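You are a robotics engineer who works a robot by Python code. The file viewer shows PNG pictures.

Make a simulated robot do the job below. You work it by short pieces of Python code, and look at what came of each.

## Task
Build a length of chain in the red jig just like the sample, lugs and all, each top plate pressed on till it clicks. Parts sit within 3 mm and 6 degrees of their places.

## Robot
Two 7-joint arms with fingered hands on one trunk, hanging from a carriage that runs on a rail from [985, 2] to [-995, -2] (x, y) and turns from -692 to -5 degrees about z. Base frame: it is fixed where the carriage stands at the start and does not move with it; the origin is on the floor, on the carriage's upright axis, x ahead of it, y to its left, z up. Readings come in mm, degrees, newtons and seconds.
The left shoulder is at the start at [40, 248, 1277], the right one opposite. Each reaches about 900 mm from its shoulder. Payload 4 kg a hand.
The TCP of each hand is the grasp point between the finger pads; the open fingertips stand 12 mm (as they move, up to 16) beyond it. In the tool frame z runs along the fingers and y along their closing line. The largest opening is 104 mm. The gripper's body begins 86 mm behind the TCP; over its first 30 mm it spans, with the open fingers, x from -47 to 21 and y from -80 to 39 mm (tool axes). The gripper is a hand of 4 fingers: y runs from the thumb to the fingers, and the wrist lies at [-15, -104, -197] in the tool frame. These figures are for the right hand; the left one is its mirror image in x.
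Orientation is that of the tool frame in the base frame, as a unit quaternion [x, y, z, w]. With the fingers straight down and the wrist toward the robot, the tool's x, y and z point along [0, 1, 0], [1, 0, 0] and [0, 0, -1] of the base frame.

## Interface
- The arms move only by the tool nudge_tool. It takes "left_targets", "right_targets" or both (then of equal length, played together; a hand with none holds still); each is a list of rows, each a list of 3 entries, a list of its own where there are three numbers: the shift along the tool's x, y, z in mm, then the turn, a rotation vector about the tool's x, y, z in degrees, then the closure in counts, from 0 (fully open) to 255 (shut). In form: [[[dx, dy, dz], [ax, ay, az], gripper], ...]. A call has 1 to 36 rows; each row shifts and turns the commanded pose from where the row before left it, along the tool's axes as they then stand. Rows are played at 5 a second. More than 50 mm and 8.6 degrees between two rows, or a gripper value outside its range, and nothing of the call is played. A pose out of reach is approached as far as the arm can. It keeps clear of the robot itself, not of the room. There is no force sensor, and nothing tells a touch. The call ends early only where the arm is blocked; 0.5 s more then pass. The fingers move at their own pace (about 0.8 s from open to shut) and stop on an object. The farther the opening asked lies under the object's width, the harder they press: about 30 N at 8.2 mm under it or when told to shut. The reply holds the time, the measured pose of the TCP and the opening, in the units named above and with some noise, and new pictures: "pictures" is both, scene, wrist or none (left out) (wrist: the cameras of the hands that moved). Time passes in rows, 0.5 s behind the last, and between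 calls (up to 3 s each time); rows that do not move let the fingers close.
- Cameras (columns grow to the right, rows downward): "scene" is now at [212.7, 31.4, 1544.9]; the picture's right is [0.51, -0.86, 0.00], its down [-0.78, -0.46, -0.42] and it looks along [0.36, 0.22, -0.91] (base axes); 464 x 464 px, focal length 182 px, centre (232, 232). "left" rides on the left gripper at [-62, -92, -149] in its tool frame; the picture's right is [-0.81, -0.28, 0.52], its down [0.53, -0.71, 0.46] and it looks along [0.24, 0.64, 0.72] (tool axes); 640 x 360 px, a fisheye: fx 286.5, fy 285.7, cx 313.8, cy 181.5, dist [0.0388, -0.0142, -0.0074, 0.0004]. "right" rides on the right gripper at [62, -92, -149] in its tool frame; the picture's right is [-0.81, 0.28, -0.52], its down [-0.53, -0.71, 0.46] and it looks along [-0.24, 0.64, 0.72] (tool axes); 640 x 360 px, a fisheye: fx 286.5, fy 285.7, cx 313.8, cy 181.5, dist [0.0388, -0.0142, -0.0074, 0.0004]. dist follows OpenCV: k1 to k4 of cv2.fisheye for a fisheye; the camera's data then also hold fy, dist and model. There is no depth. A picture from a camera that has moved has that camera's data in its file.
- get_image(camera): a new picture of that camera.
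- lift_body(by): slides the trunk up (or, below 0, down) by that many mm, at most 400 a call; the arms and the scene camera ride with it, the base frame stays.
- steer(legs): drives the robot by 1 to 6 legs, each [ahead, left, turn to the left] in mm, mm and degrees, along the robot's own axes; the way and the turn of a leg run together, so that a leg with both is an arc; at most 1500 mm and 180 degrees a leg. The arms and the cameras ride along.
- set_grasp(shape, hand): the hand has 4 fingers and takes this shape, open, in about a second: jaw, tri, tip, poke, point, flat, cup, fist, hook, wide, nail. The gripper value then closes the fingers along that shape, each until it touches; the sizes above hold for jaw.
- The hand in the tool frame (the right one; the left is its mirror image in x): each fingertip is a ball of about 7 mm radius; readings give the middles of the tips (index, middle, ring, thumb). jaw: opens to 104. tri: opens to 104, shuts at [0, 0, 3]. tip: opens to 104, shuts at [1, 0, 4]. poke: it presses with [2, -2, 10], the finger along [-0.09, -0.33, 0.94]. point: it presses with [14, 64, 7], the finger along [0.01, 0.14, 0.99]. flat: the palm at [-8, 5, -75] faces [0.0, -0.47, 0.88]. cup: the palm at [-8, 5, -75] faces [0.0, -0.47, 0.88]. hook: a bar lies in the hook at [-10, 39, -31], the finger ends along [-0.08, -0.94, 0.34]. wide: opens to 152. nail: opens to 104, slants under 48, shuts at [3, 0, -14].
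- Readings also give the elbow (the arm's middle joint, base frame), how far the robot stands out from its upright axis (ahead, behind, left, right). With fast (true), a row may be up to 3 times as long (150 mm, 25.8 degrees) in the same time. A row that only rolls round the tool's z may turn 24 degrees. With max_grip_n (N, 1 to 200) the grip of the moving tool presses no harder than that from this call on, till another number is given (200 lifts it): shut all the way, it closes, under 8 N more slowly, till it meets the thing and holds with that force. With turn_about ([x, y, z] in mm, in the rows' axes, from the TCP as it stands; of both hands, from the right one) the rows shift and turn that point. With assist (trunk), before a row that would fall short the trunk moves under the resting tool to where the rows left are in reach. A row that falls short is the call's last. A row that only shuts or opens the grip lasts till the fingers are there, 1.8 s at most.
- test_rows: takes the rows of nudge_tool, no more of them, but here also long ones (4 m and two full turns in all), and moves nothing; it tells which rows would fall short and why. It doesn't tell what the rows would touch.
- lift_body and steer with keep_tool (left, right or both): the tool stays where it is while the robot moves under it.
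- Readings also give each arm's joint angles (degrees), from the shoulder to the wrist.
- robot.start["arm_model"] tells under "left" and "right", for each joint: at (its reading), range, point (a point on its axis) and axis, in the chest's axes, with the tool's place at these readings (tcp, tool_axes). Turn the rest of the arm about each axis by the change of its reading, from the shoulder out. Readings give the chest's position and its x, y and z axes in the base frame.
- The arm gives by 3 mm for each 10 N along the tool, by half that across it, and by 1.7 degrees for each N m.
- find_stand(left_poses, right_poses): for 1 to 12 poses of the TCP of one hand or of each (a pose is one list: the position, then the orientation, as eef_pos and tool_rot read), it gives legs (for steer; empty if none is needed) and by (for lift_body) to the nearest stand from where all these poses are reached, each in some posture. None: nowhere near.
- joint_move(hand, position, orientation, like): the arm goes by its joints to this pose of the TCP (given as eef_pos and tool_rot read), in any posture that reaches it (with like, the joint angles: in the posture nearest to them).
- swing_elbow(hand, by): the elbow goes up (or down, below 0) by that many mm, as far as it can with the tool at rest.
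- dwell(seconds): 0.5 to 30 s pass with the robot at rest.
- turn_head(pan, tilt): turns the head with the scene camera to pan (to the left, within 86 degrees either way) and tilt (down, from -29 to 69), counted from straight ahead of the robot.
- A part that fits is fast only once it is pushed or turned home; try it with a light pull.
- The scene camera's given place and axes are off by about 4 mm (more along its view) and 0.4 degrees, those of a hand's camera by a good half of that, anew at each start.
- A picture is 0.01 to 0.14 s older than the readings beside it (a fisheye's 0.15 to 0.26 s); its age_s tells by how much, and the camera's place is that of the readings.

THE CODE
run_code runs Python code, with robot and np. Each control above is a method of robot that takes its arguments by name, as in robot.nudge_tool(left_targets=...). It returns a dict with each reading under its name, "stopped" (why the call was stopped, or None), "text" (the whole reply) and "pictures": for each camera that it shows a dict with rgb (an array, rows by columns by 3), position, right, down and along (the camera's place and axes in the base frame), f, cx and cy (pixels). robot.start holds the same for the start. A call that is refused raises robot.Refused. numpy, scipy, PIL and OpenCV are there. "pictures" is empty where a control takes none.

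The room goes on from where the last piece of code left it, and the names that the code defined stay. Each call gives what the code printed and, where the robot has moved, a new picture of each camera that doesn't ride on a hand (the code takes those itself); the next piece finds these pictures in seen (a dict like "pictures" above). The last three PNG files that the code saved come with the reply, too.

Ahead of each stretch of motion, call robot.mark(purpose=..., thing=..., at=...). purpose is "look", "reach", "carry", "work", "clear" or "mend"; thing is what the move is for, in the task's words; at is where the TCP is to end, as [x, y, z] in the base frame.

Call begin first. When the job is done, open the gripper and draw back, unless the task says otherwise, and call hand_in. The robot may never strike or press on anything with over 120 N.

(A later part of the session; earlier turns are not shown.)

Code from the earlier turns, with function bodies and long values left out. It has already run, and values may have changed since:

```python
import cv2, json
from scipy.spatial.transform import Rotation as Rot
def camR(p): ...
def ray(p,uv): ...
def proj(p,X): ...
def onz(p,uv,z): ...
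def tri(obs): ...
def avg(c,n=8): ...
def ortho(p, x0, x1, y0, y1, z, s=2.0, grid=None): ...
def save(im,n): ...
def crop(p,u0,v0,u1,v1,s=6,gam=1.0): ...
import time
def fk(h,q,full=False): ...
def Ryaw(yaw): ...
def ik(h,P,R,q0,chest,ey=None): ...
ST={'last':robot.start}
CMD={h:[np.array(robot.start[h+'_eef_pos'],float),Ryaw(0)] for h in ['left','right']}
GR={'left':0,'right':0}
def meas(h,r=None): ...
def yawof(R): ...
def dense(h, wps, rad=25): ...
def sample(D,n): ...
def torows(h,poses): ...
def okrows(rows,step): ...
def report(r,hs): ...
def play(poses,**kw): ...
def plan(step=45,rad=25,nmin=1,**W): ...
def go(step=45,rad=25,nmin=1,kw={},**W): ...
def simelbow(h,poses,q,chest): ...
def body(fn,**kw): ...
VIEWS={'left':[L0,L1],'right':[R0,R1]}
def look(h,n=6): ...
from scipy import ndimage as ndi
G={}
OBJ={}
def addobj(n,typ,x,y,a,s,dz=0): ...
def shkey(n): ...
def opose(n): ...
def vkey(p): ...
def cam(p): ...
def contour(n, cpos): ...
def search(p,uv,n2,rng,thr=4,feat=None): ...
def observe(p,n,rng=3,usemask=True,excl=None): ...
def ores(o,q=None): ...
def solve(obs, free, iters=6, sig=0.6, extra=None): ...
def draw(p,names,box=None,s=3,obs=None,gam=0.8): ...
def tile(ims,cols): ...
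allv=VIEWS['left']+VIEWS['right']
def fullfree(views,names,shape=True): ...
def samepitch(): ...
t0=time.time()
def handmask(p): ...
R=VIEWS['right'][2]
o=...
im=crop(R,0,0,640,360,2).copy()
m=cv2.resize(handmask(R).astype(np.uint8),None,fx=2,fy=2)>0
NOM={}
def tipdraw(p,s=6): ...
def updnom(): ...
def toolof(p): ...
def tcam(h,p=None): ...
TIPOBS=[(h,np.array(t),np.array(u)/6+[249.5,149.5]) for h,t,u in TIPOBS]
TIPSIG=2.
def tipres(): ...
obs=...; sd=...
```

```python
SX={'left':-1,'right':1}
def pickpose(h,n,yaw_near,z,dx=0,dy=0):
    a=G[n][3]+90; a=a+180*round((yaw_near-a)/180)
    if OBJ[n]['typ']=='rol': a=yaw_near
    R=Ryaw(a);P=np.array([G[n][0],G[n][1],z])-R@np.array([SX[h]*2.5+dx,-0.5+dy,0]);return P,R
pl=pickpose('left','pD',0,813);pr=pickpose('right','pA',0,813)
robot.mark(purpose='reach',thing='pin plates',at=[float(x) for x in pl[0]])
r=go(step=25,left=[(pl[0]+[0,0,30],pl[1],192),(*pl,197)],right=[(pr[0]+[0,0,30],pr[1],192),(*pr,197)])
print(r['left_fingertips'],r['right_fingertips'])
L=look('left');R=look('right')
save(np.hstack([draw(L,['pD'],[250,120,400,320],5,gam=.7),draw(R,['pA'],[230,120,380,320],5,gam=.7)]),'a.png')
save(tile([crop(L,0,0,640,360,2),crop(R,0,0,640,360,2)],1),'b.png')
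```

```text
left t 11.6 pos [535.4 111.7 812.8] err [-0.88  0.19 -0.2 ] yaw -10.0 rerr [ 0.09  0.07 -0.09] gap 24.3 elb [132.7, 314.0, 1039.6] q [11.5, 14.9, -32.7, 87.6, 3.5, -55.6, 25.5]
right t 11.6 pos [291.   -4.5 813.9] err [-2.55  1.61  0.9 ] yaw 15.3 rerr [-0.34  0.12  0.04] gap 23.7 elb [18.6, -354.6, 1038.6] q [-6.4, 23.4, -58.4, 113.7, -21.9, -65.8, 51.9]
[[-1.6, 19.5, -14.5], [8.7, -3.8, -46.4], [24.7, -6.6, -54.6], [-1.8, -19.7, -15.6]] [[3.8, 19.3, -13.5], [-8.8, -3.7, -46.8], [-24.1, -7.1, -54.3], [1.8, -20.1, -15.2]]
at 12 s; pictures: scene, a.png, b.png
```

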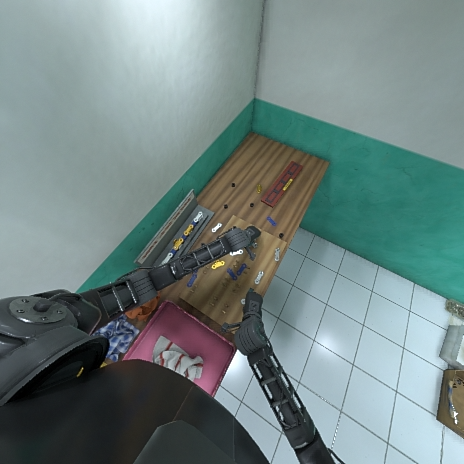

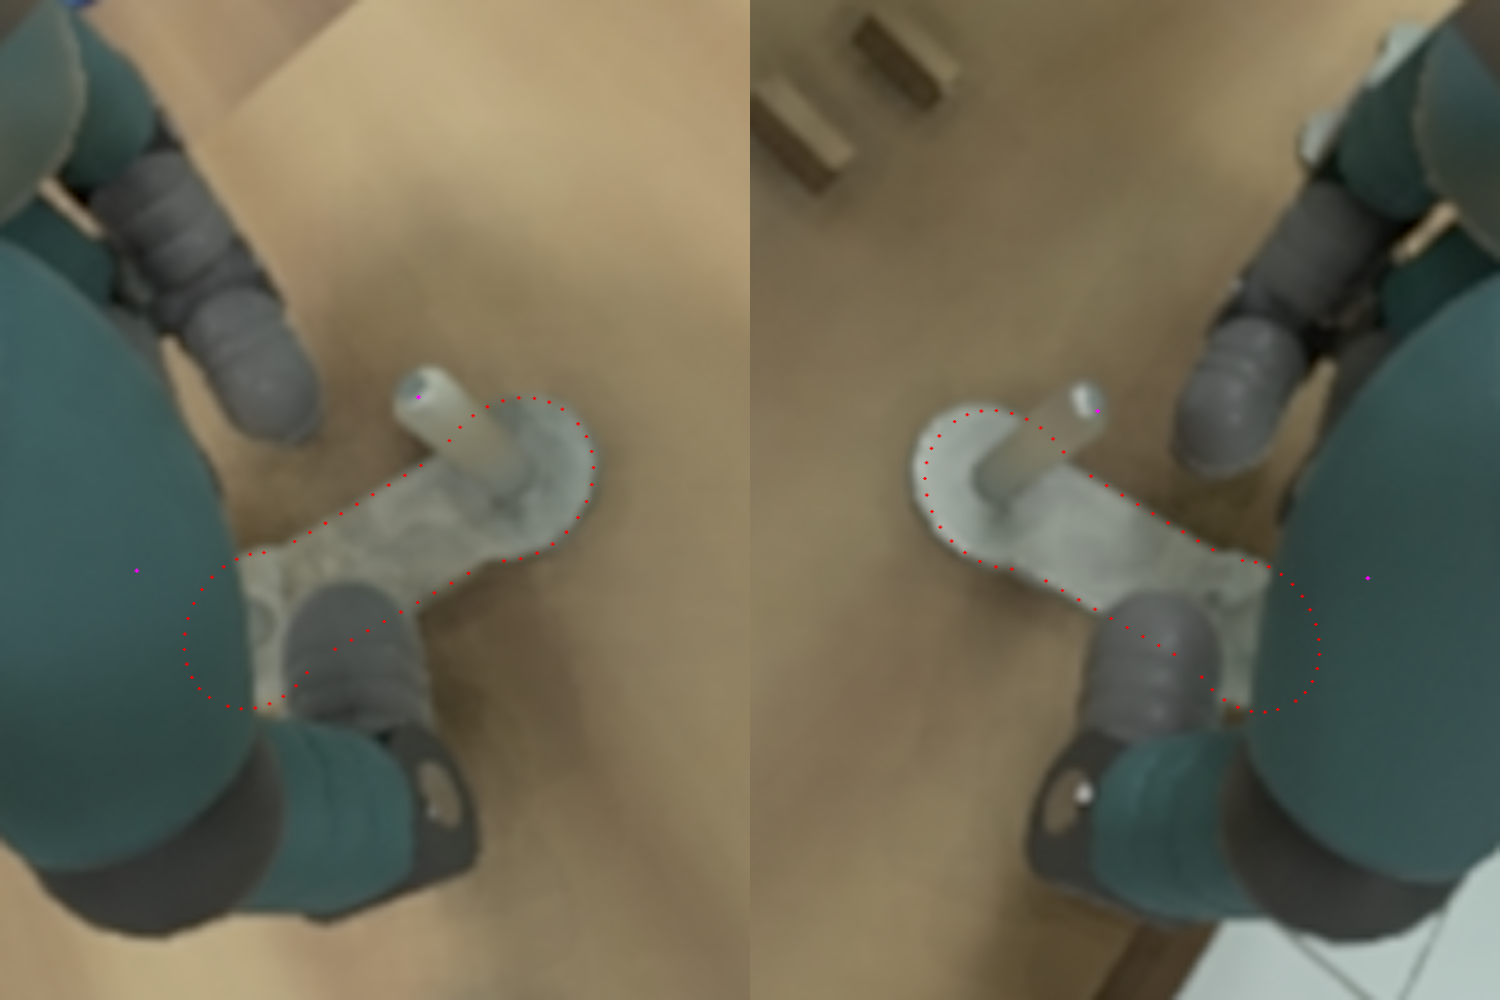

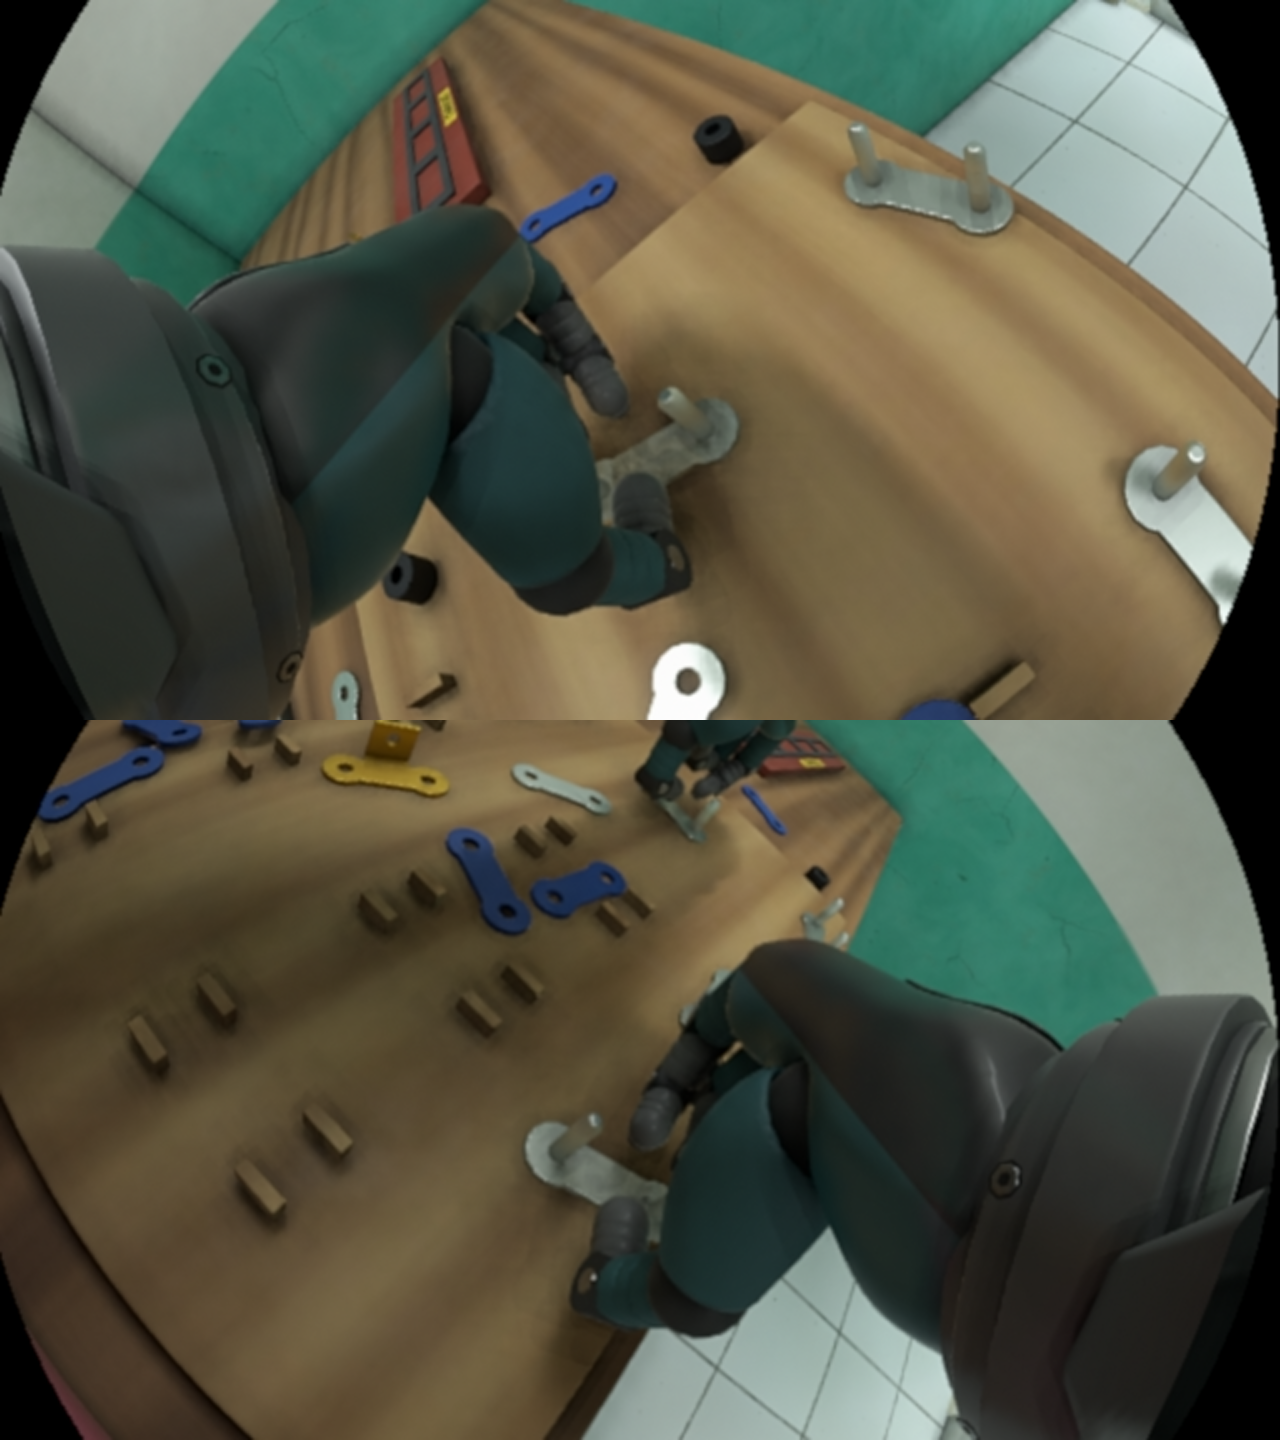

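```python
OBS=obs
def addview(p,names,rngs=(4,3,2),freeobj=(),store=True,excl=None):
    cam(p)
    for rng in rngs:
        ob=[observe(p,n,rng,excl=excl) for n in names];ob=[o for o in ob if o]
        F={vkey(p):(range(6),0,[.7,.7,.7,.12,.12,.12])}
        for n in freeobj: F[n]=([0,1,3] if OBJ[n]['typ']!='rol' else [0,1],None,5)
        solve(ob,F,2)
    print(vkey(p),G[vkey(p)],{o['n']:(len(o['uv']),round(float(np.median(np.abs(ores(o)))),2)) for o in ob})
    if store:
        OBS[:]=[o for o in OBS if o['p'] is not p]+ob
    return ob
SIX={'b1','b2','b3'}
def ba(it=3,show=()):
    updnom()
    views=list({id(o['p']):o['p'] for o in OBS}.values());names=list({o['n'] for o in OBS})
    F=fullfree(views,names)
    for k in('sh_blue','sh_top','sh_pin'):F[k]=(F[k][0][1:],None,1)
    sd=solve(OBS,F,it,extra=tipres)
    for k in ['mount_left','mount_right','zs']+list(show): print(k,G[k],sd.get(k))
def intool(p,n):
    P,Rt=toolof(p);C,Ro=opose(n);a=Rt.T@Ro[:,0]
    return Rt.T@(C-P),(np.degrees(np.arctan2(a[1],a[0]))+90)%180-90
addview(L,['pD','pC','pB','b6','r6','t1']);addview(R,['pA','b4','b5','g1','t1','b1'])
ba(show=['pA','pD','b1'])
for p,n in((L,'pD'),(R,'pA')): print(intool(p,n),toolof(p)[0],p['meas'][0],p['cmd'][0])
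```

```text
v_left3 [-1.    0.18  1.98 -0.12  0.12 -0.01] {'pD': (15, 0.15), 'pC': (55, 0.16), 'pB': (36, 0.1), 'b6': (80, 0.65), 'r6': (35, 0.14), 't1': (37, 0.33)}
v_right3 [-1.05 -1.25  3.17  0.13  0.12 -0.05] {'pA': (26, 0.16), 'b4': (90, 0.38), 'b5': (90, 0.39), 'g1': (81, 0.21), 't1': (90, 0.12), 'b1': (59, 0.28)}
mount_left [-1.87  3.27  3.22 -0.26  0.08 -0.15] [0.65 0.62 1.25 0.09 0.08 0.09]
mount_right [ 1.03  0.42 -0.92 -0.03  0.15  0.1 ] [0.67 0.65 1.25 0.08 0.08 0.09]
zs [799.04 808.3    0.  ] [1.16 1.15]
pA [292.59  -3.46   0.   105.03   0.     0.  ] [0.87 0.66 0.45]
pD [536.13 109.35   0.    80.06   0.     0.  ] [0.9  0.67 0.24]
b1 [248.06 252.03  -1.08   3.1   -1.8   -3.36] [0.96 1.   0.7  0.93 0.88 0.82]
(array([-2.57,  0.7 ,  5.02]), np.float64(-0.014796287346896975)) [535.91 112.   813.32] [535.4 111.7 812.8] [536.28 111.51 813.  ]
(array([2.56, 2.72, 5.52]), np.float64(0.20471577964841003)) [290.65  -6.62 813.84] [291.   -4.5 813.9] [293.55  -6.11 813.  ]
at 12 s; pictures: none, as the robot has not moved
```

```python
print(L['age_s'],R['age_s'])
for i in range(3):
    x=robot.get_image(camera='left');print(x['text'],x['pictures']['left']['position'],x['pictures']['left']['age_s'])
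L2=look('left');R2=look('right')
print(L['position'],L2['position'],R['position'],R2['position'])
addview(L2,['pD','pC','pB','b6','r6','t1'],store=False);addview(R2,['pA','b4','b5','g1','t1','b1'],store=False)
save(tile([128+3*(L['rgb']-L2['rgb']),128+3*(R['rgb']-R2['rgb'])],1),'a.png')
save(draw(R2,['b4','b5'],s=8,obs=[observe(R2,'b4',2),observe(R2,'b5',2)]),'b.png')
```

```text
0.226 0.246
taken [436.   66.7 962.3] 0.226
taken [436.   66.7 962.3] 0.226
taken [436.   66.7 962.3] 0.226
[436.   66.7 962.3] [436.   66.7 962.3] [186.3  30.  961.4] [186.3  30.  961.4]
v_left4 [-0.72  0.04  1.08 -0.07  0.07 -0.01] {'pD': (12, 0.18), 'pC': (55, 0.15), 'pB': (36, 0.1), 'b6': (82, 0.68), 'r6': (35, 0.15), 't1': (37, 0.34)}
v_right4 [-0.8  -0.74  1.68  0.03  0.01 -0.01] {'pA': (26, 0.14), 'b4': (90, 0.34), 'b5': (90, 0.42), 'g1': (81, 0.15), 't1': (90, 0.1), 'b1': (60, 0.19)}
at 12 s; pictures: a.png, b.png
```

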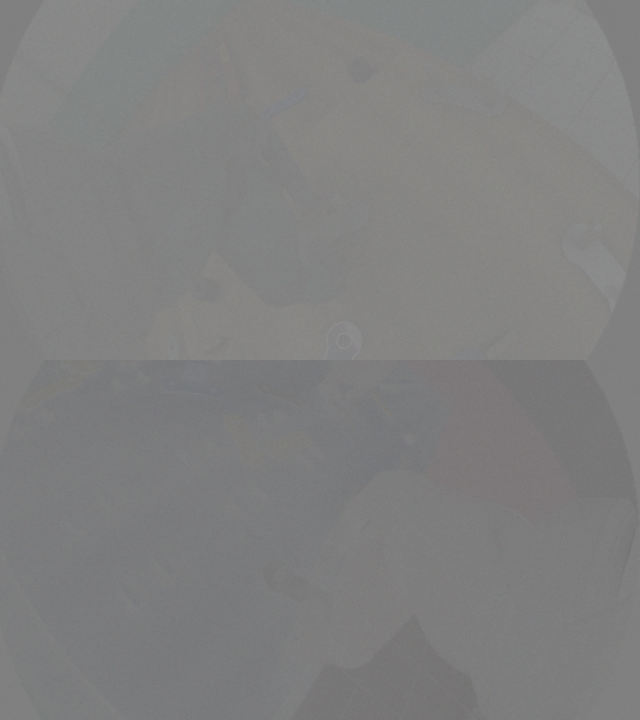

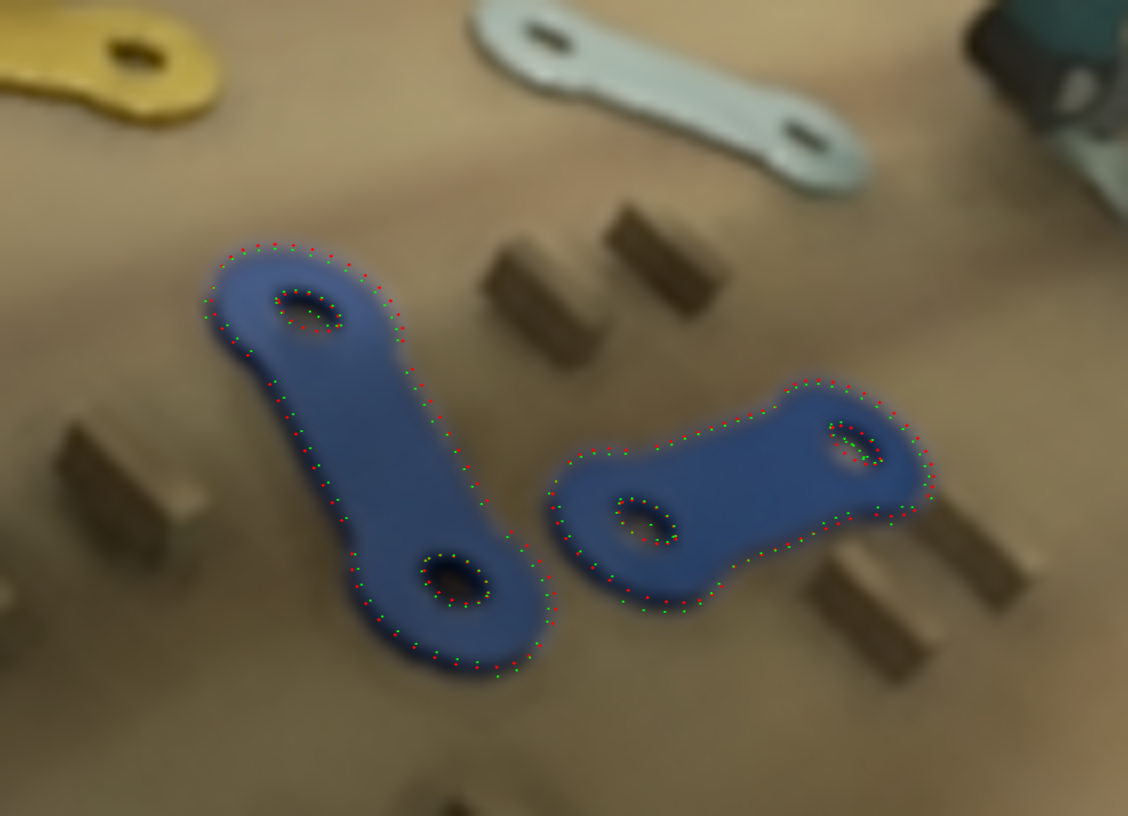

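```python
VIEWS['left'].pop();VIEWS['right'].pop()
G.pop('v_left4');G.pop('v_right4')
def settle(t=0.5):
    r=robot.dwell(seconds=t);ST['last']=r;report(r,['left','right']);return r
r=settle();print(r['left_fingertips'],r['right_fingertips'])
L2=look('left');R2=look('right')
print(L['position'],L2['position'],R['position'],R2['position'])
addview(L2,['pD','pC','pB','b6','r6','t1'],store=False);addview(R2,['pA','b4','b5','g1','t1','b1'],store=False)
for p in(L,L2,R,R2): print(cam(p)['position'])
save(tile([128+3*(L['rgb']-L2['rgb']),128+3*(R['rgb']-R2['rgb'])],1),'a.png')
```

```text
left t 12.1 pos [535.1 111.4 812.6] err [-1.18 -0.11 -0.4 ] yaw -10.0 rerr [ 0.09  0.07 -0.09] gap 24.3 elb [132.7, 314.0, 1039.6] q [11.5, 14.8, -32.7, 87.7, 3.5, -55.6, 25.6]
right t 12.1 pos [290.9  -4.5 814.3] err [-2.65  1.61  1.3 ] yaw 15.3 rerr [-0.34  0.12  0.04] gap 23.8 elb [18.6, -354.6, 1038.6] q [-6.4, 23.4, -58.4, 113.7, -21.9, -65.8, 51.9]
[[-1.6, 19.5, -14.5], [8.7, -3.8, -46.4], [24.7, -6.6, -54.6], [-1.8, -19.7, -15.6]] [[3.8, 19.3, -13.5], [-8.8, -3.7, -46.8], [-24.1, -7.1, -54.3], [1.8, -20.1, -15.2]]
[436.   66.7 962.3] [435.7  66.4 962.1] [186.3  30.  961.4] [186.3  30.  961.8]
v_left4 [-0.76 -0.1  -1.22  0.01 -0.09 -0.  ] {'pD': (10, 0.35), 'pC': (55, 0.16), 'pB': (35, 0.07), 'b6': (81, 0.27), 'r6': (35, 0.13), 't1': (37, 0.36)}
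v_right4 [-0.67  0.61  0.16 -0.19  0.28 -0.03] {'pA': (27, 0.64), 'b4': (89, 0.52), 'b5': (90, 0.58), 'g1': (81, 0.25), 't1': (90, 0.17), 'b1': (60, 0.6)}
[436.29  70.73 960.5 ]
[435.89  70.25 958.04]
[185.17  28.29 964.  ]
[185.26  29.66 962.97]
at 12 s; pictures: scene, a.png
```

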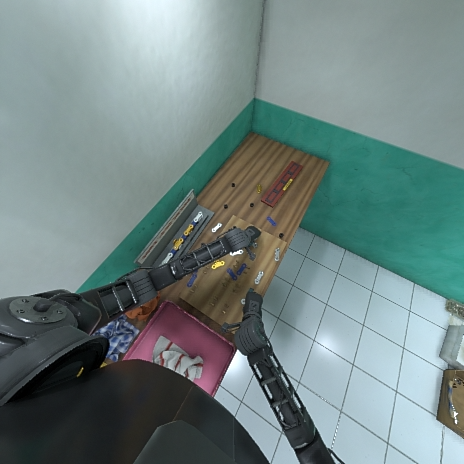

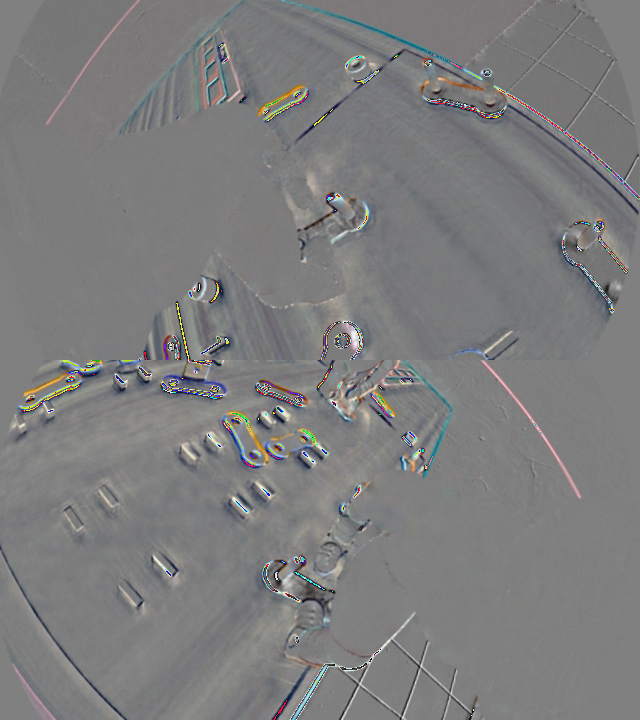

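```python
for h in VIEWS:
    for i in (2,3): VIEWS[h][i]['loose']=True
def vsig(p): return [3,3,3,.3,.3,.3] if p.get('loose') else [.5,.5,.5,.08,.08,.08]
_ff=fullfree
def fullfree(views,names,shape=True):
    F={}
    for p in views: cam(p);F[vkey(p)]=(range(6),0,vsig(p))
    for h in('left','right'): F['mount_'+h]=(range(6),0,[2,2,2.5,.25,.25,.25])
    F['zs']=([0,1,2],None,5)
    for n in names:
        F[n]=([0,1],None,20) if OBJ[n]['typ']=='rol' else ([0,1,2,3,4,5],None,20) if n in SIX else ([0,1,3],None,20)
        if OBJ[n]['typ']=='jig': F['sh_jig']=(range(1,len(G['sh_jig'])),None,1)
    F['sh_blue']=([1,2,3,4,5],None,1);F['sh_top']=([1,2,3,4,5],None,1);F['sh_pin']=([1,2,3,5],None,1);F['sh_rol']=([2,5],None,1)
    return F
def updnom():
    for h in VIEWS:
        ps=[];rs=[]
        for p in VIEWS[h]:
            if 'meas' not in p or p.get('loose'): continue
            P,Rt=p['meas'];cam(p);ps.append(Rt.T@(p['position']-P));rs.append(Rt.T@p['R0'])
        NOM[h]=[np.median(ps,0),Rot.from_matrix(rs).mean().as_matrix()]
import inspect
_contour=contour
def contour(n,cpos):
    if OBJ[n]['typ']=='jig': return jigcontour(n,cpos)
    M,N,T=_contour(n,cpos)
    if OBJ[n]['typ']=='blue':
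        k=(M[:,2,5]==0.25);M[k,2,5]=0.
    return M,N,T
# fingertip marks from the settled views
def tipfit(p,i,r0=7.5):
    h=p['h'];t=np.array(p['rd'][h+'_fingertips'][i]);q=tcam(h,p);return proj(q,t)
for it in range(2):
    pairs=[(o['p'],o['n']) for o in OBS if o['p']['id']<4]+[(L2,n) for n in ['pD','pC','pB','b6','r6','t1']]+[(R2,n) for n in ['pA','b4','b5','g1','t1','b1']]
    OBS[:]=[o for o in [observe(p,n,2) for p,n in pairs] if o]
    ba(3,show=['pA','pD','b1','sh_blue','sh_top','sh_pin','sh_rol'])
print(NOM)
for h in VIEWS:
    for p in VIEWS[h]: print(h,G[vkey(p)],[(o['n'],round(float(np.median(np.abs(ores(o)))),2)) for o in OBS if o['p'] is p and p['id']>1])
for p,n in((L2,'pD'),(R2,'pA')): print(intool(p,n),toolof(p)[0],p['meas'][0],p['cmd'][0])
def tipdraw(p,s=6):
    h=p['h'];box=[250,150,370,320];im=crop(p,*box,s,.6).copy();q=tcam(h,p)
    for t in np.array(p['rd'][h+'_fingertips'])[[0,3]]:
        u=proj(q,t);rr=7/np.linalg.norm(t-q['position'])*286
        cv2.circle(im,(int((u[0]-box[0]+.5)*s),int((u[1]-box[1]+.5)*s)),int(rr*s),(255,255,0),1)
    return im
save(np.hstack([tipdraw(L2),tipdraw(R2)]),'c.png')
```

```text
mount_left [-1.38  3.07  4.24 -0.26  0.03 -0.12] [0.65 0.63 1.24 0.09 0.08 0.09]
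mount_right [ 0.61 -0.32 -0.15 -0.1   0.09  0.09] [0.67 0.64 1.24 0.08 0.08 0.09]
zs [799.58 808.91   0.  ] [1.15 1.14 5.  ]
pA [293.71  -3.35   0.   104.81   0.     0.  ] [0.86 0.66 0.41]
pD [536.49 109.43   0.    80.09   0.     0.  ] [0.89 0.66 0.23]
b1 [249.26 252.35  -1.52   2.52  -2.63  -3.11] [0.95 0.97 0.61 0.88 0.79 0.77]
sh_blue [ 1.   40.   10.8   8.54  3.76  1.77  0.  ] [0.1  0.1  0.1  0.13]
sh_top [ 1.   40.   10.33  8.11  3.72  2.28  0.  ] [0.11 0.13 0.11 0.15]
sh_pin [ 1.   40.   10.53  8.13  3.    2.25 26.  ] [0.09 0.09 0.24]
sh_rol [ 1.    0.    9.56  0.    4.   12.46  0.  ] [0.12 0.19]
mount_left [-1.4   3.04  4.19 -0.26  0.04 -0.12] [0.65 0.63 1.24 0.09 0.08 0.09]
mount_right [ 0.63 -0.35 -0.22 -0.11  0.09  0.08] [0.67 0.64 1.24 0.08 0.08 0.09]
zs [799.6  808.94   0.  ] [1.15 1.14 5.  ]
pA [293.72  -3.4    0.   104.78   0.     0.  ] [0.86 0.66 0.41]
pD [536.4  109.42   0.    80.1    0.     0.  ] [0.89 0.66 0.23]
b1 [249.22 252.38  -1.56   2.73  -2.5   -3.38] [0.95 0.97 0.61 0.85 0.77 0.76]
sh_blue [ 1.   40.   10.8   8.54  3.77  1.84  0.  ] [0.1  0.1  0.1  0.13]
sh_top [ 1.   40.   10.32  8.1   3.71  2.38  0.  ] [0.11 0.13 0.11 0.15]
sh_pin [ 1.   40.   10.52  8.11  3.    2.36 26.  ] [0.09 0.09 0.24]
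sh_rol [ 1.    0.    9.56  0.    4.   12.5   0.  ] [0.12 0.19]
{'left': [array([ -61.41,  -92.31, -150.18]), array([[-0.81,  0.53,  0.24],
       [-0.27, -0.71,  0.64],
       [ 0.52,  0.46,  0.72]])], 'right': [array([  61.03,  -93.14, -149.34]), array([[-0.81, -0.53, -0.24],
       [ 0.27, -0.71,  0.65],
       [-0.52,  0.46,  0.72]])]}
left [ 0.02  0.07 -0.22  0.06  0.01 -0.02] []
left [ 0.45 -0.12 -0.04  0.02 -0.01  0.03] []
left [-0.03  1.05  0.43 -0.21  0.1   0.07] [('pB', 0.08), ('pC', 0.16), ('pD', 0.08), ('b5', 0.17), ('b6', 0.17), ('t1', 0.21), ('t2', 0.1), ('r6', 0.14)]
left [-0.7   0.58  2.4  -0.13  0.12  0.01] [('pD', 0.17), ('pC', 0.19), ('pB', 0.06), ('b6', 0.23), ('r6', 0.14), ('t1', 0.29)]
left [-0.51  0.37  0.03 -0.05  0.02  0.01] [('pD', 0.29), ('pC', 0.18), ('pB', 0.09), ('b6', 0.2), ('r6', 0.09), ('t1', 0.36)]
right [ 0.58  0.36 -0.15  0.04 -0.09 -0.06] []
right [-0.31 -0.43  0.08 -0.02 -0.01  0.05] []
right [ 1.58 -0.77 -0.68 -0.11 -0.17  0.02] [('pA', 0.22), ('pD', 0.24), ('b1', 0.18), ('b2', 0.14), ('b3', 0.24), ('b4', 0.19), ('b5', 0.25), ('b6', 0.44), ('t1', 0.16), ('t2', 0.15), ('g1', 0.1), ('r1', 0.1), ('r4', 0.1), ('r6', 0.3)]
right [-0.36 -1.19  3.16 -0.11 -0.06  0.02] [('pA', 0.15), ('b4', 0.34), ('b5', 0.36), ('g1', 0.19), ('t1', 0.15), ('b1', 0.27)]
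right [-0.25 -0.24  0.15 -0.05  0.1  -0.02] [('pA', 0.17), ('b4', 0.42), ('b5', 0.33), ('g1', 0.19), ('t1', 0.13), ('b1', 0.43)]
(array([-2.1 ,  0.47,  2.8 ]), np.float64(-0.04574942163013418)) [536.31 111.56 811.74] [535.1 111.4 812.6] [536.28 111.51 813.  ]
(array([1.4 , 2.95, 3.36]), np.float64(0.43912669137648663)) [291.26  -5.51 812.32] [290.9  -4.5 814.3] [293.55  -6.11 813.  ]
at 12 s; pictures: c.png
```

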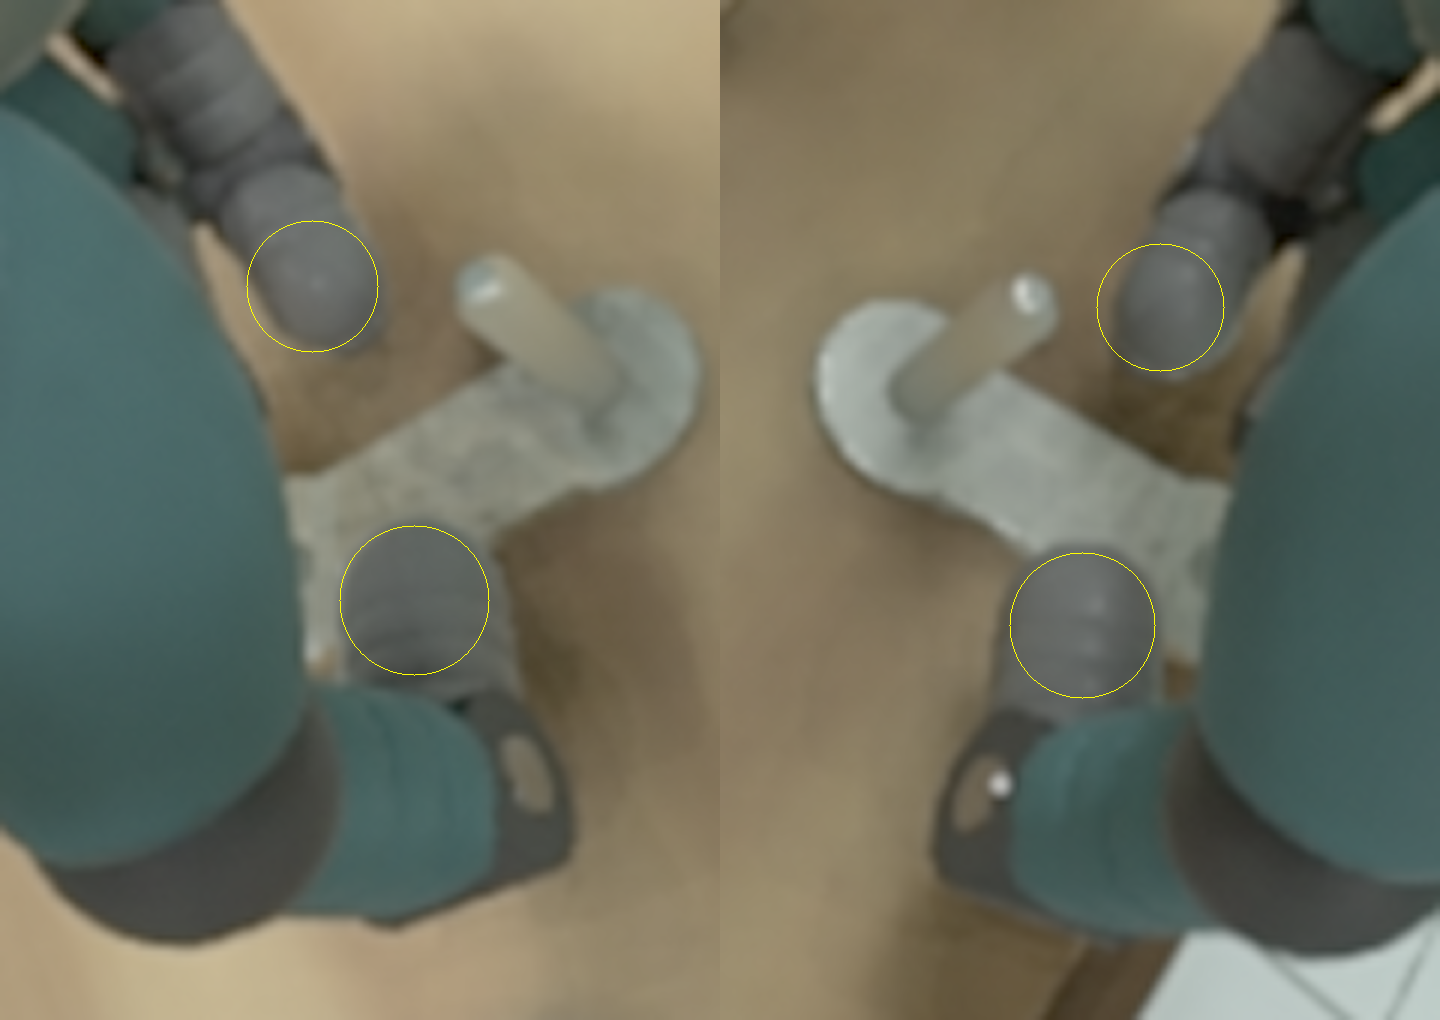

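```python
def rel(h,d,rz=0,g=None,base=None):
    P,R=base or CMD[h];return (P+R@np.array(d,float),R@Rot.from_rotvec([0,0,np.radians(rz)]).as_matrix(),GR[h] if g is None else g)
r=play({'left':[rel('left',[0,0.5,6]),rel('left',[0,0.5,11])],'right':[rel('right',[-1.2,3.2,5]),rel('right',[-1.2,3.2,11])]})
print(r['left_fingertips'],r['right_fingertips'])
r=settle();print(r['left_fingertips'],r['right_fingertips'])
L=look('left');R=look('right')
addview(L,['pD','pC','pB','b6','r6','t1']);addview(R,['pA','b4','b5','g1','t1','b1'])
for p,n in((L,'pD'),(R,'pA')): print(intool(p,n),toolof(p)[0],p['meas'][0],p['cmd'][0])
save(np.hstack([tipdraw(L),tipdraw(R)]),'c.png')
```

```text
left t 13.0 pos [537.4 112.7 802.2] err [0.63 1.28 0.2 ] yaw -10.0 rerr [ 0.18  0.15 -0.09] gap 24.3 elb [127.9, 314.5, 1040.8] q [11.5, 14.5, -32.8, 85.9, 3.1, -54.0, 25.6]
right t 13.0 pos [295.8  -4.9 803.3] err [-1.15  1.53  1.3 ] yaw 15.3 rerr [-0.34  0.12  0.04] gap 23.8 elb [22.1, -349.8, 1039.3] q [-5.9, 22.8, -58.2, 111.5, -21.8, -64.2, 52.3]
[[-1.6, 19.5, -14.5], [8.7, -3.8, -46.4], [25.1, -6.9, -55.0], [-1.8, -19.7, -15.6]] [[3.8, 19.3, -13.5], [-8.8, -3.7, -46.8], [-25.4, -6.7, -56.2], [1.8, -20.1, -15.2]]
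left t 13.6 pos [537.1 112.6 801.9] err [ 0.33  1.18 -0.1 ] yaw -10.0 rerr [ 0.18  0.15 -0.09] gap 24.4 elb [129.4, 313.0, 1041.1] q [11.5, 14.5, -32.8, 85.9, 3.1, -54.1, 25.6]
right t 13.6 pos [296.1  -6.  803.7] err [-0.85  0.43  1.7 ] yaw 15.3 rerr [-0.34  0.12  0.04] gap 23.8 elb [22.1, -349.8, 1039.3] q [-6.0, 22.8, -58.2, 111.5, -21.8, -64.2, 52.2]
[[-1.6, 19.5, -14.5], [8.7, -3.8, -46.4], [25.1, -6.9, -55.0], [-1.8, -19.7, -15.6]] [[3.8, 19.3, -13.5], [-8.8, -3.7, -46.8], [-25.4, -6.7, -56.2], [1.8, -20.1, -15.2]]
v_left5 [ 0.08  0.88  0.28 -0.04  0.02 -0.05] {'pD': (9, 0.84), 'pC': (55, 0.21), 'pB': (31, 0.07), 'b6': (83, 0.2), 'r6': (35, 0.16), 't1': (36, 0.37)}
v_right5 [ 1.44 -0.23  0.27 -0.2   0.07  0.12] {'pA': (29, 0.21), 'b4': (90, 0.33), 'b5': (88, 0.18), 'g1': (81, 0.18), 't1': (90, 0.19), 'b1': (41, 0.52)}
(array([-2.33, -0.18, -6.7 ]), np.float64(-0.06040716044483929)) [536.97 111.69 802.24] [537.1 112.6 801.9] [536.77 111.42 802.  ]
(array([ 2.51, -2.62, -6.74]), np.float64(0.5976890639567642)) [296.87  -5.18 802.19] [296.1  -6.  803.7] [296.95  -6.43 802.  ]
at 14 s; pictures: scene, c.png
```

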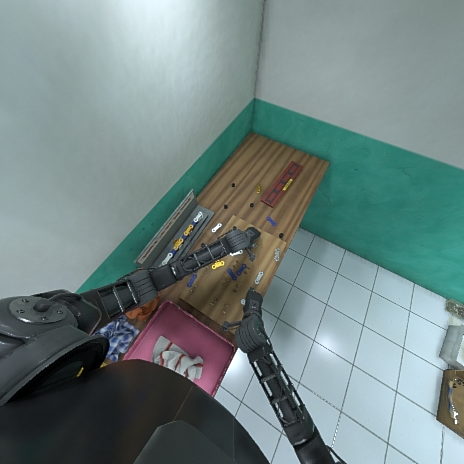

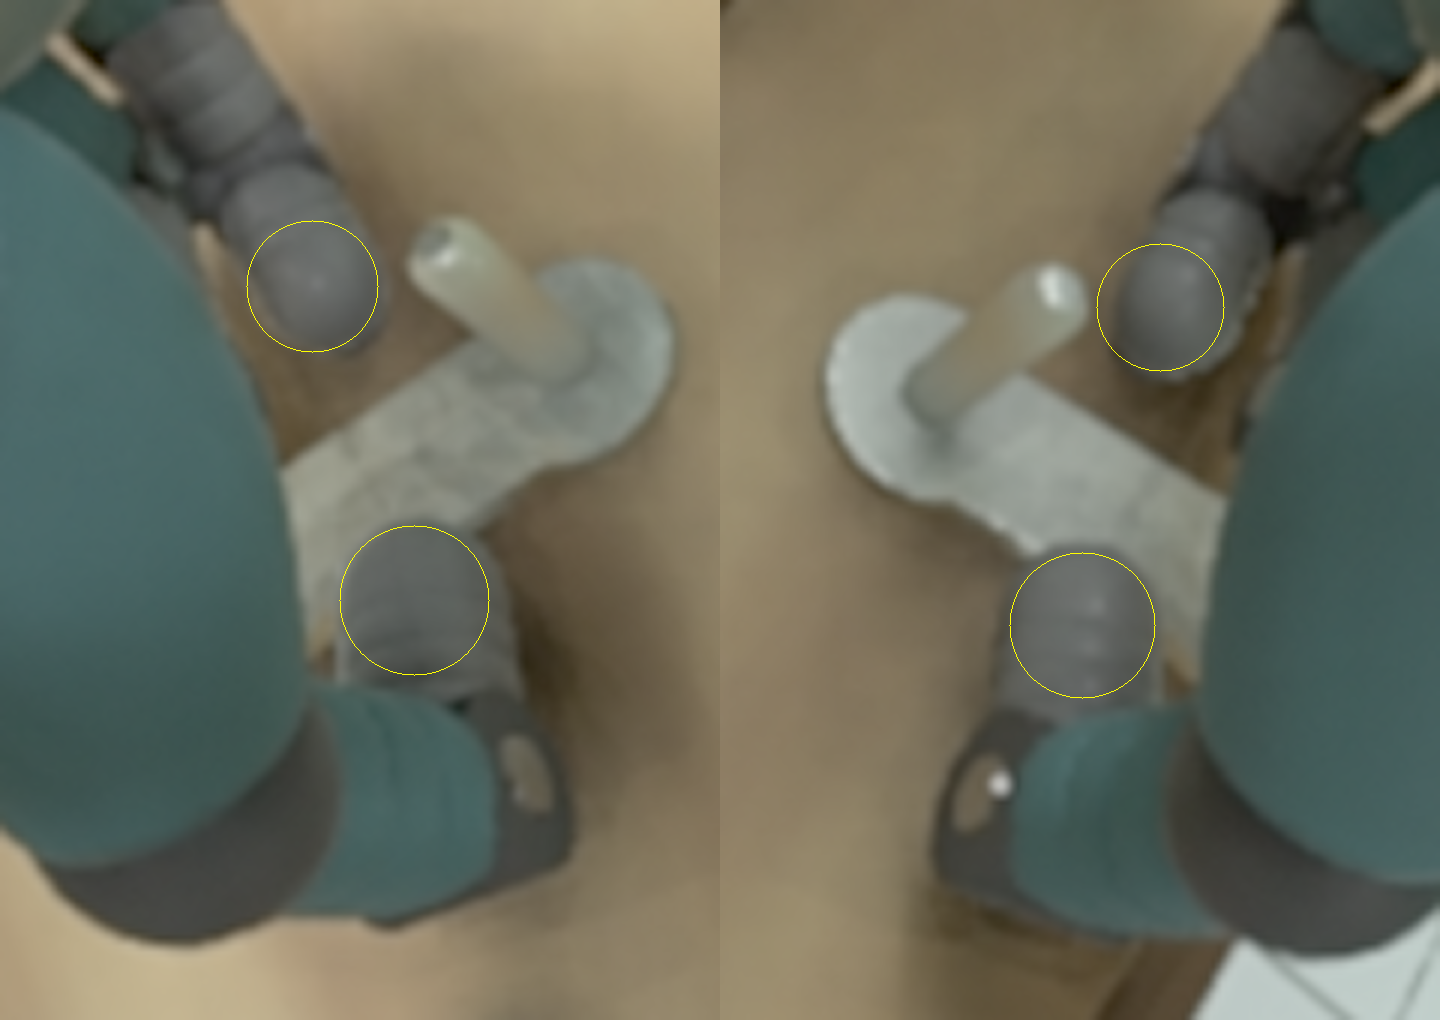

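```python
r=play({'left':[rel('left',[0,0,1.5])],'right':[rel('right',[0,-1.5,1.5])]})
print(r['left_fingertips'],r['right_fingertips'])
r=play({'left':[rel('left',[0,0,0],g=255)],'right':[rel('right',[0,0,0],g=255)]},max_grip_n=5)
print(r['left_fingertips'],r['right_fingertips'])
r=settle();print(r['left_fingertips'],r['right_fingertips'])
L=look('left');R=look('right')
addview(L,['pC','pB','b6','r6','t1']);addview(R,['b4','b5','g1','t1','b1'])
for p,n in((L,'pD'),(R,'pA')): print(intool(p,n),toolof(p)[0],p['meas'][0],p['cmd'][0])
save(np.hstack([tipdraw(L),tipdraw(R)]),'c.png')
```

```text
left t 14.3 pos [536.8 111.  802. ] err [ 0.03 -0.42  1.5 ] yaw -10.0 rerr [ 0.18  0.15 -0.09] gap 24.7 elb [129.6, 314.2, 1042.0] q [11.6, 14.3, -32.9, 85.6, 2.9, -53.9, 25.7]
right t 14.3 pos [296.6  -4.7 802.3] err [1.1  2.12 1.8 ] yaw 15.3 rerr [-0.25  0.05  0.04] gap 24.2 elb [24.4, -352.1, 1038.8] q [-6.1, 23.0, -58.2, 111.5, -22.0, -64.0, 52.4]
[[-2.9, 19.5, -13.9], [8.7, -3.8, -46.4], [25.1, -7.2, -54.7], [-1.8, -19.7, -15.6]] [[3.8, 19.3, -13.5], [-8.9, -3.1, -46.4], [-24.7, -7.1, -54.8], [1.8, -20.1, -15.2]]
left t 15.0 pos [537.2 110.4 801.6] err [ 0.43 -1.02  1.1 ] yaw -10.0 rerr [ 0.15 -0.18 -0.09] gap 17.2 elb [129.6, 314.2, 1042.0] q [11.6, 14.2, -32.9, 85.6, 2.9, -53.7, 25.7]
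right t 15.0 pos [296.9  -4.9 802.4] err [1.4  1.92 1.9 ] yaw 15.3 rerr [-0.16 -0.02  0.04] gap 15.3 elb [24.4, -352.1, 1038.8] q [-6.2, 23.0, -58.2, 111.5, -22.0, -63.9, 52.5]
[[-3.2, 12.3, -14.3], [8.7, -3.8, -46.4], [25.1, -7.2, -54.7], [-1.9, -18.1, -14.6]] [[3.0, 12.5, -13.8], [-8.8, -3.7, -47.3], [-24.3, -7.2, -56.8], [1.7, -18.0, -15.2]]
left t 15.6 pos [536.7 110.3 801.8] err [-0.07 -1.12  1.3 ] yaw -10.0 rerr [-0.01 -0.16 -0.09] gap 13.3 elb [129.6, 314.2, 1042.0] q [11.5, 14.3, -32.8, 85.7, 2.9, -53.7, 25.7]
right t 15.6 pos [296.3  -5.2 802.4] err [0.8  1.62 1.9 ] yaw 15.1 rerr [-0.09  0.07 -0.12] gap 12.7 elb [22.6, -352.1, 1037.9] q [-6.2, 23.0, -58.2, 111.6, -22.0, -64.0, 52.5]
[[-2.9, 10.9, -14.3], [8.5, -4.2, -47.6], [24.5, -6.8, -56.4], [-1.9, -18.1, -14.6]] [[4.0, 10.8, -14.2], [-8.4, -4.3, -47.6], [-24.9, -7.0, -57.1], [1.7, -18.0, -15.2]]
v_left6 [ 0.74  1.31  0.65 -0.06  0.05  0.03] {'pC': (55, 0.25), 'pB': (29, 0.08), 'b6': (80, 0.18), 'r6': (35, 0.13), 't1': (34, 0.37)}
v_right6 [ 1.41 -0.03  0.04 -0.06 -0.04 -0.02] {'b4': (90, 0.39), 'b5': (90, 0.39), 'g1': (81, 0.19), 't1': (90, 0.15), 'b1': (44, 0.59)}
(array([-1.06, -2.63, -6.54]), np.float64(-0.007712072611241183)) [539.19 110.   802.4 ] [536.7 110.3 801.8] [536.77 111.42 800.5 ]
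(array([ 2.8 , -1.89, -6.32]), np.float64(0.3372675402906822)) [296.27  -5.65 802.62] [296.3  -5.2 802.4] [295.5   -6.82 800.5 ]
at 16 s; pictures: scene, c.png
```

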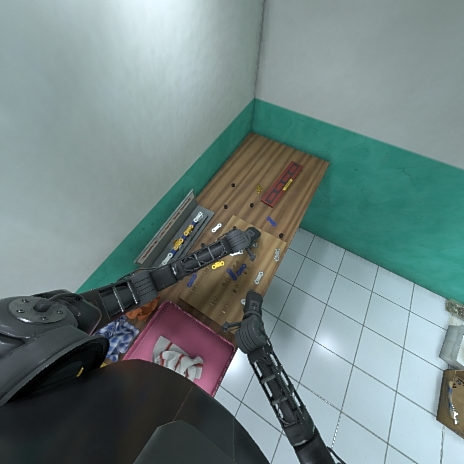

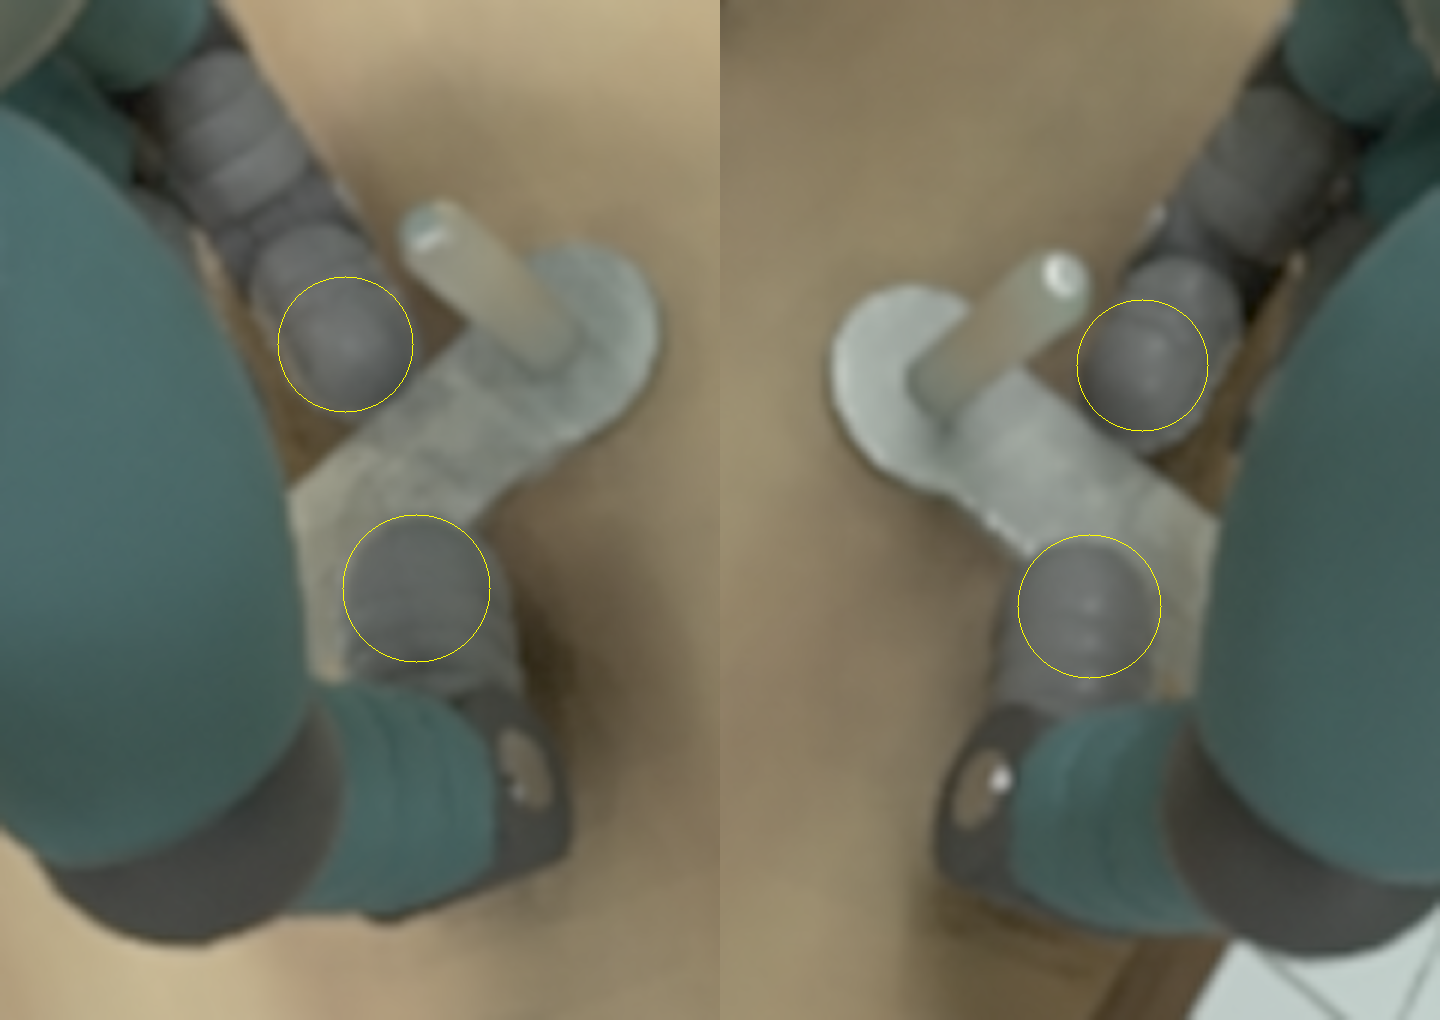

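```python
robot.mark(purpose='carry',thing='pin plates',at=[536,111,870])
r=play({h:[rel(h,[0,0,-z]) for z in (4,12,20,32,50,70)] for h in('left','right')})
r=settle();print(r['left_fingertips'],r['right_fingertips'])
L=look('left');R=look('right')
save(np.hstack([tipdraw(L),tipdraw(R)]),'c.png')
save(tile([crop(L,0,0,640,360,2),crop(R,0,0,640,360,2)],1),'b.png')
```

```text
left t 17.4 pos [535.1 111.8 870. ] err [-1.67  0.38 -0.5 ] yaw -10.0 rerr [ 0.18  0.15 -0.09] gap 11.6 elb [132.9, 322.8, 1045.1] q [12.2, 16.0, -31.3, 96.8, 5.3, -64.7, 24.6]
right t 17.4 pos [294.  -5. 871.] err [-1.5   1.82  0.5 ] yaw 15.2 rerr [-0.25  0.05 -0.03] gap 11.3 elb [27.4, -357.8, 1039.9] q [-5.5, 23.7, -57.7, 123.0, -19.2, -74.4, 47.9]
left t 17.9 pos [535.4 111.6 869.9] err [-1.37  0.18 -0.6 ] yaw -10.0 rerr [ 0.09  0.07 -0.09] gap 11.6 elb [132.9, 322.8, 1045.1] q [12.2, 16.0, -31.3, 96.7, 5.3, -64.7, 24.6]
right t 17.9 pos [294.4  -4.9 871. ] err [-1.1   1.92  0.5 ] yaw 15.2 rerr [-0.25  0.05 -0.03] gap 11.3 elb [27.4, -357.8, 1039.9] q [-5.5, 23.7, -57.7, 122.9, -19.2, -74.4, 47.9]
[[-4.3, 12.2, -14.2], [8.8, -2.5, -57.1], [24.7, -4.6, -64.5], [-3.0, -15.7, -14.6]] [[4.0, 10.8, -14.2], [-9.4, -2.6, -55.5], [-24.9, -4.7, -64.5], [3.2, -17.4, -13.9]]
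at 18 s; pictures: scene, c.png, b.png
```

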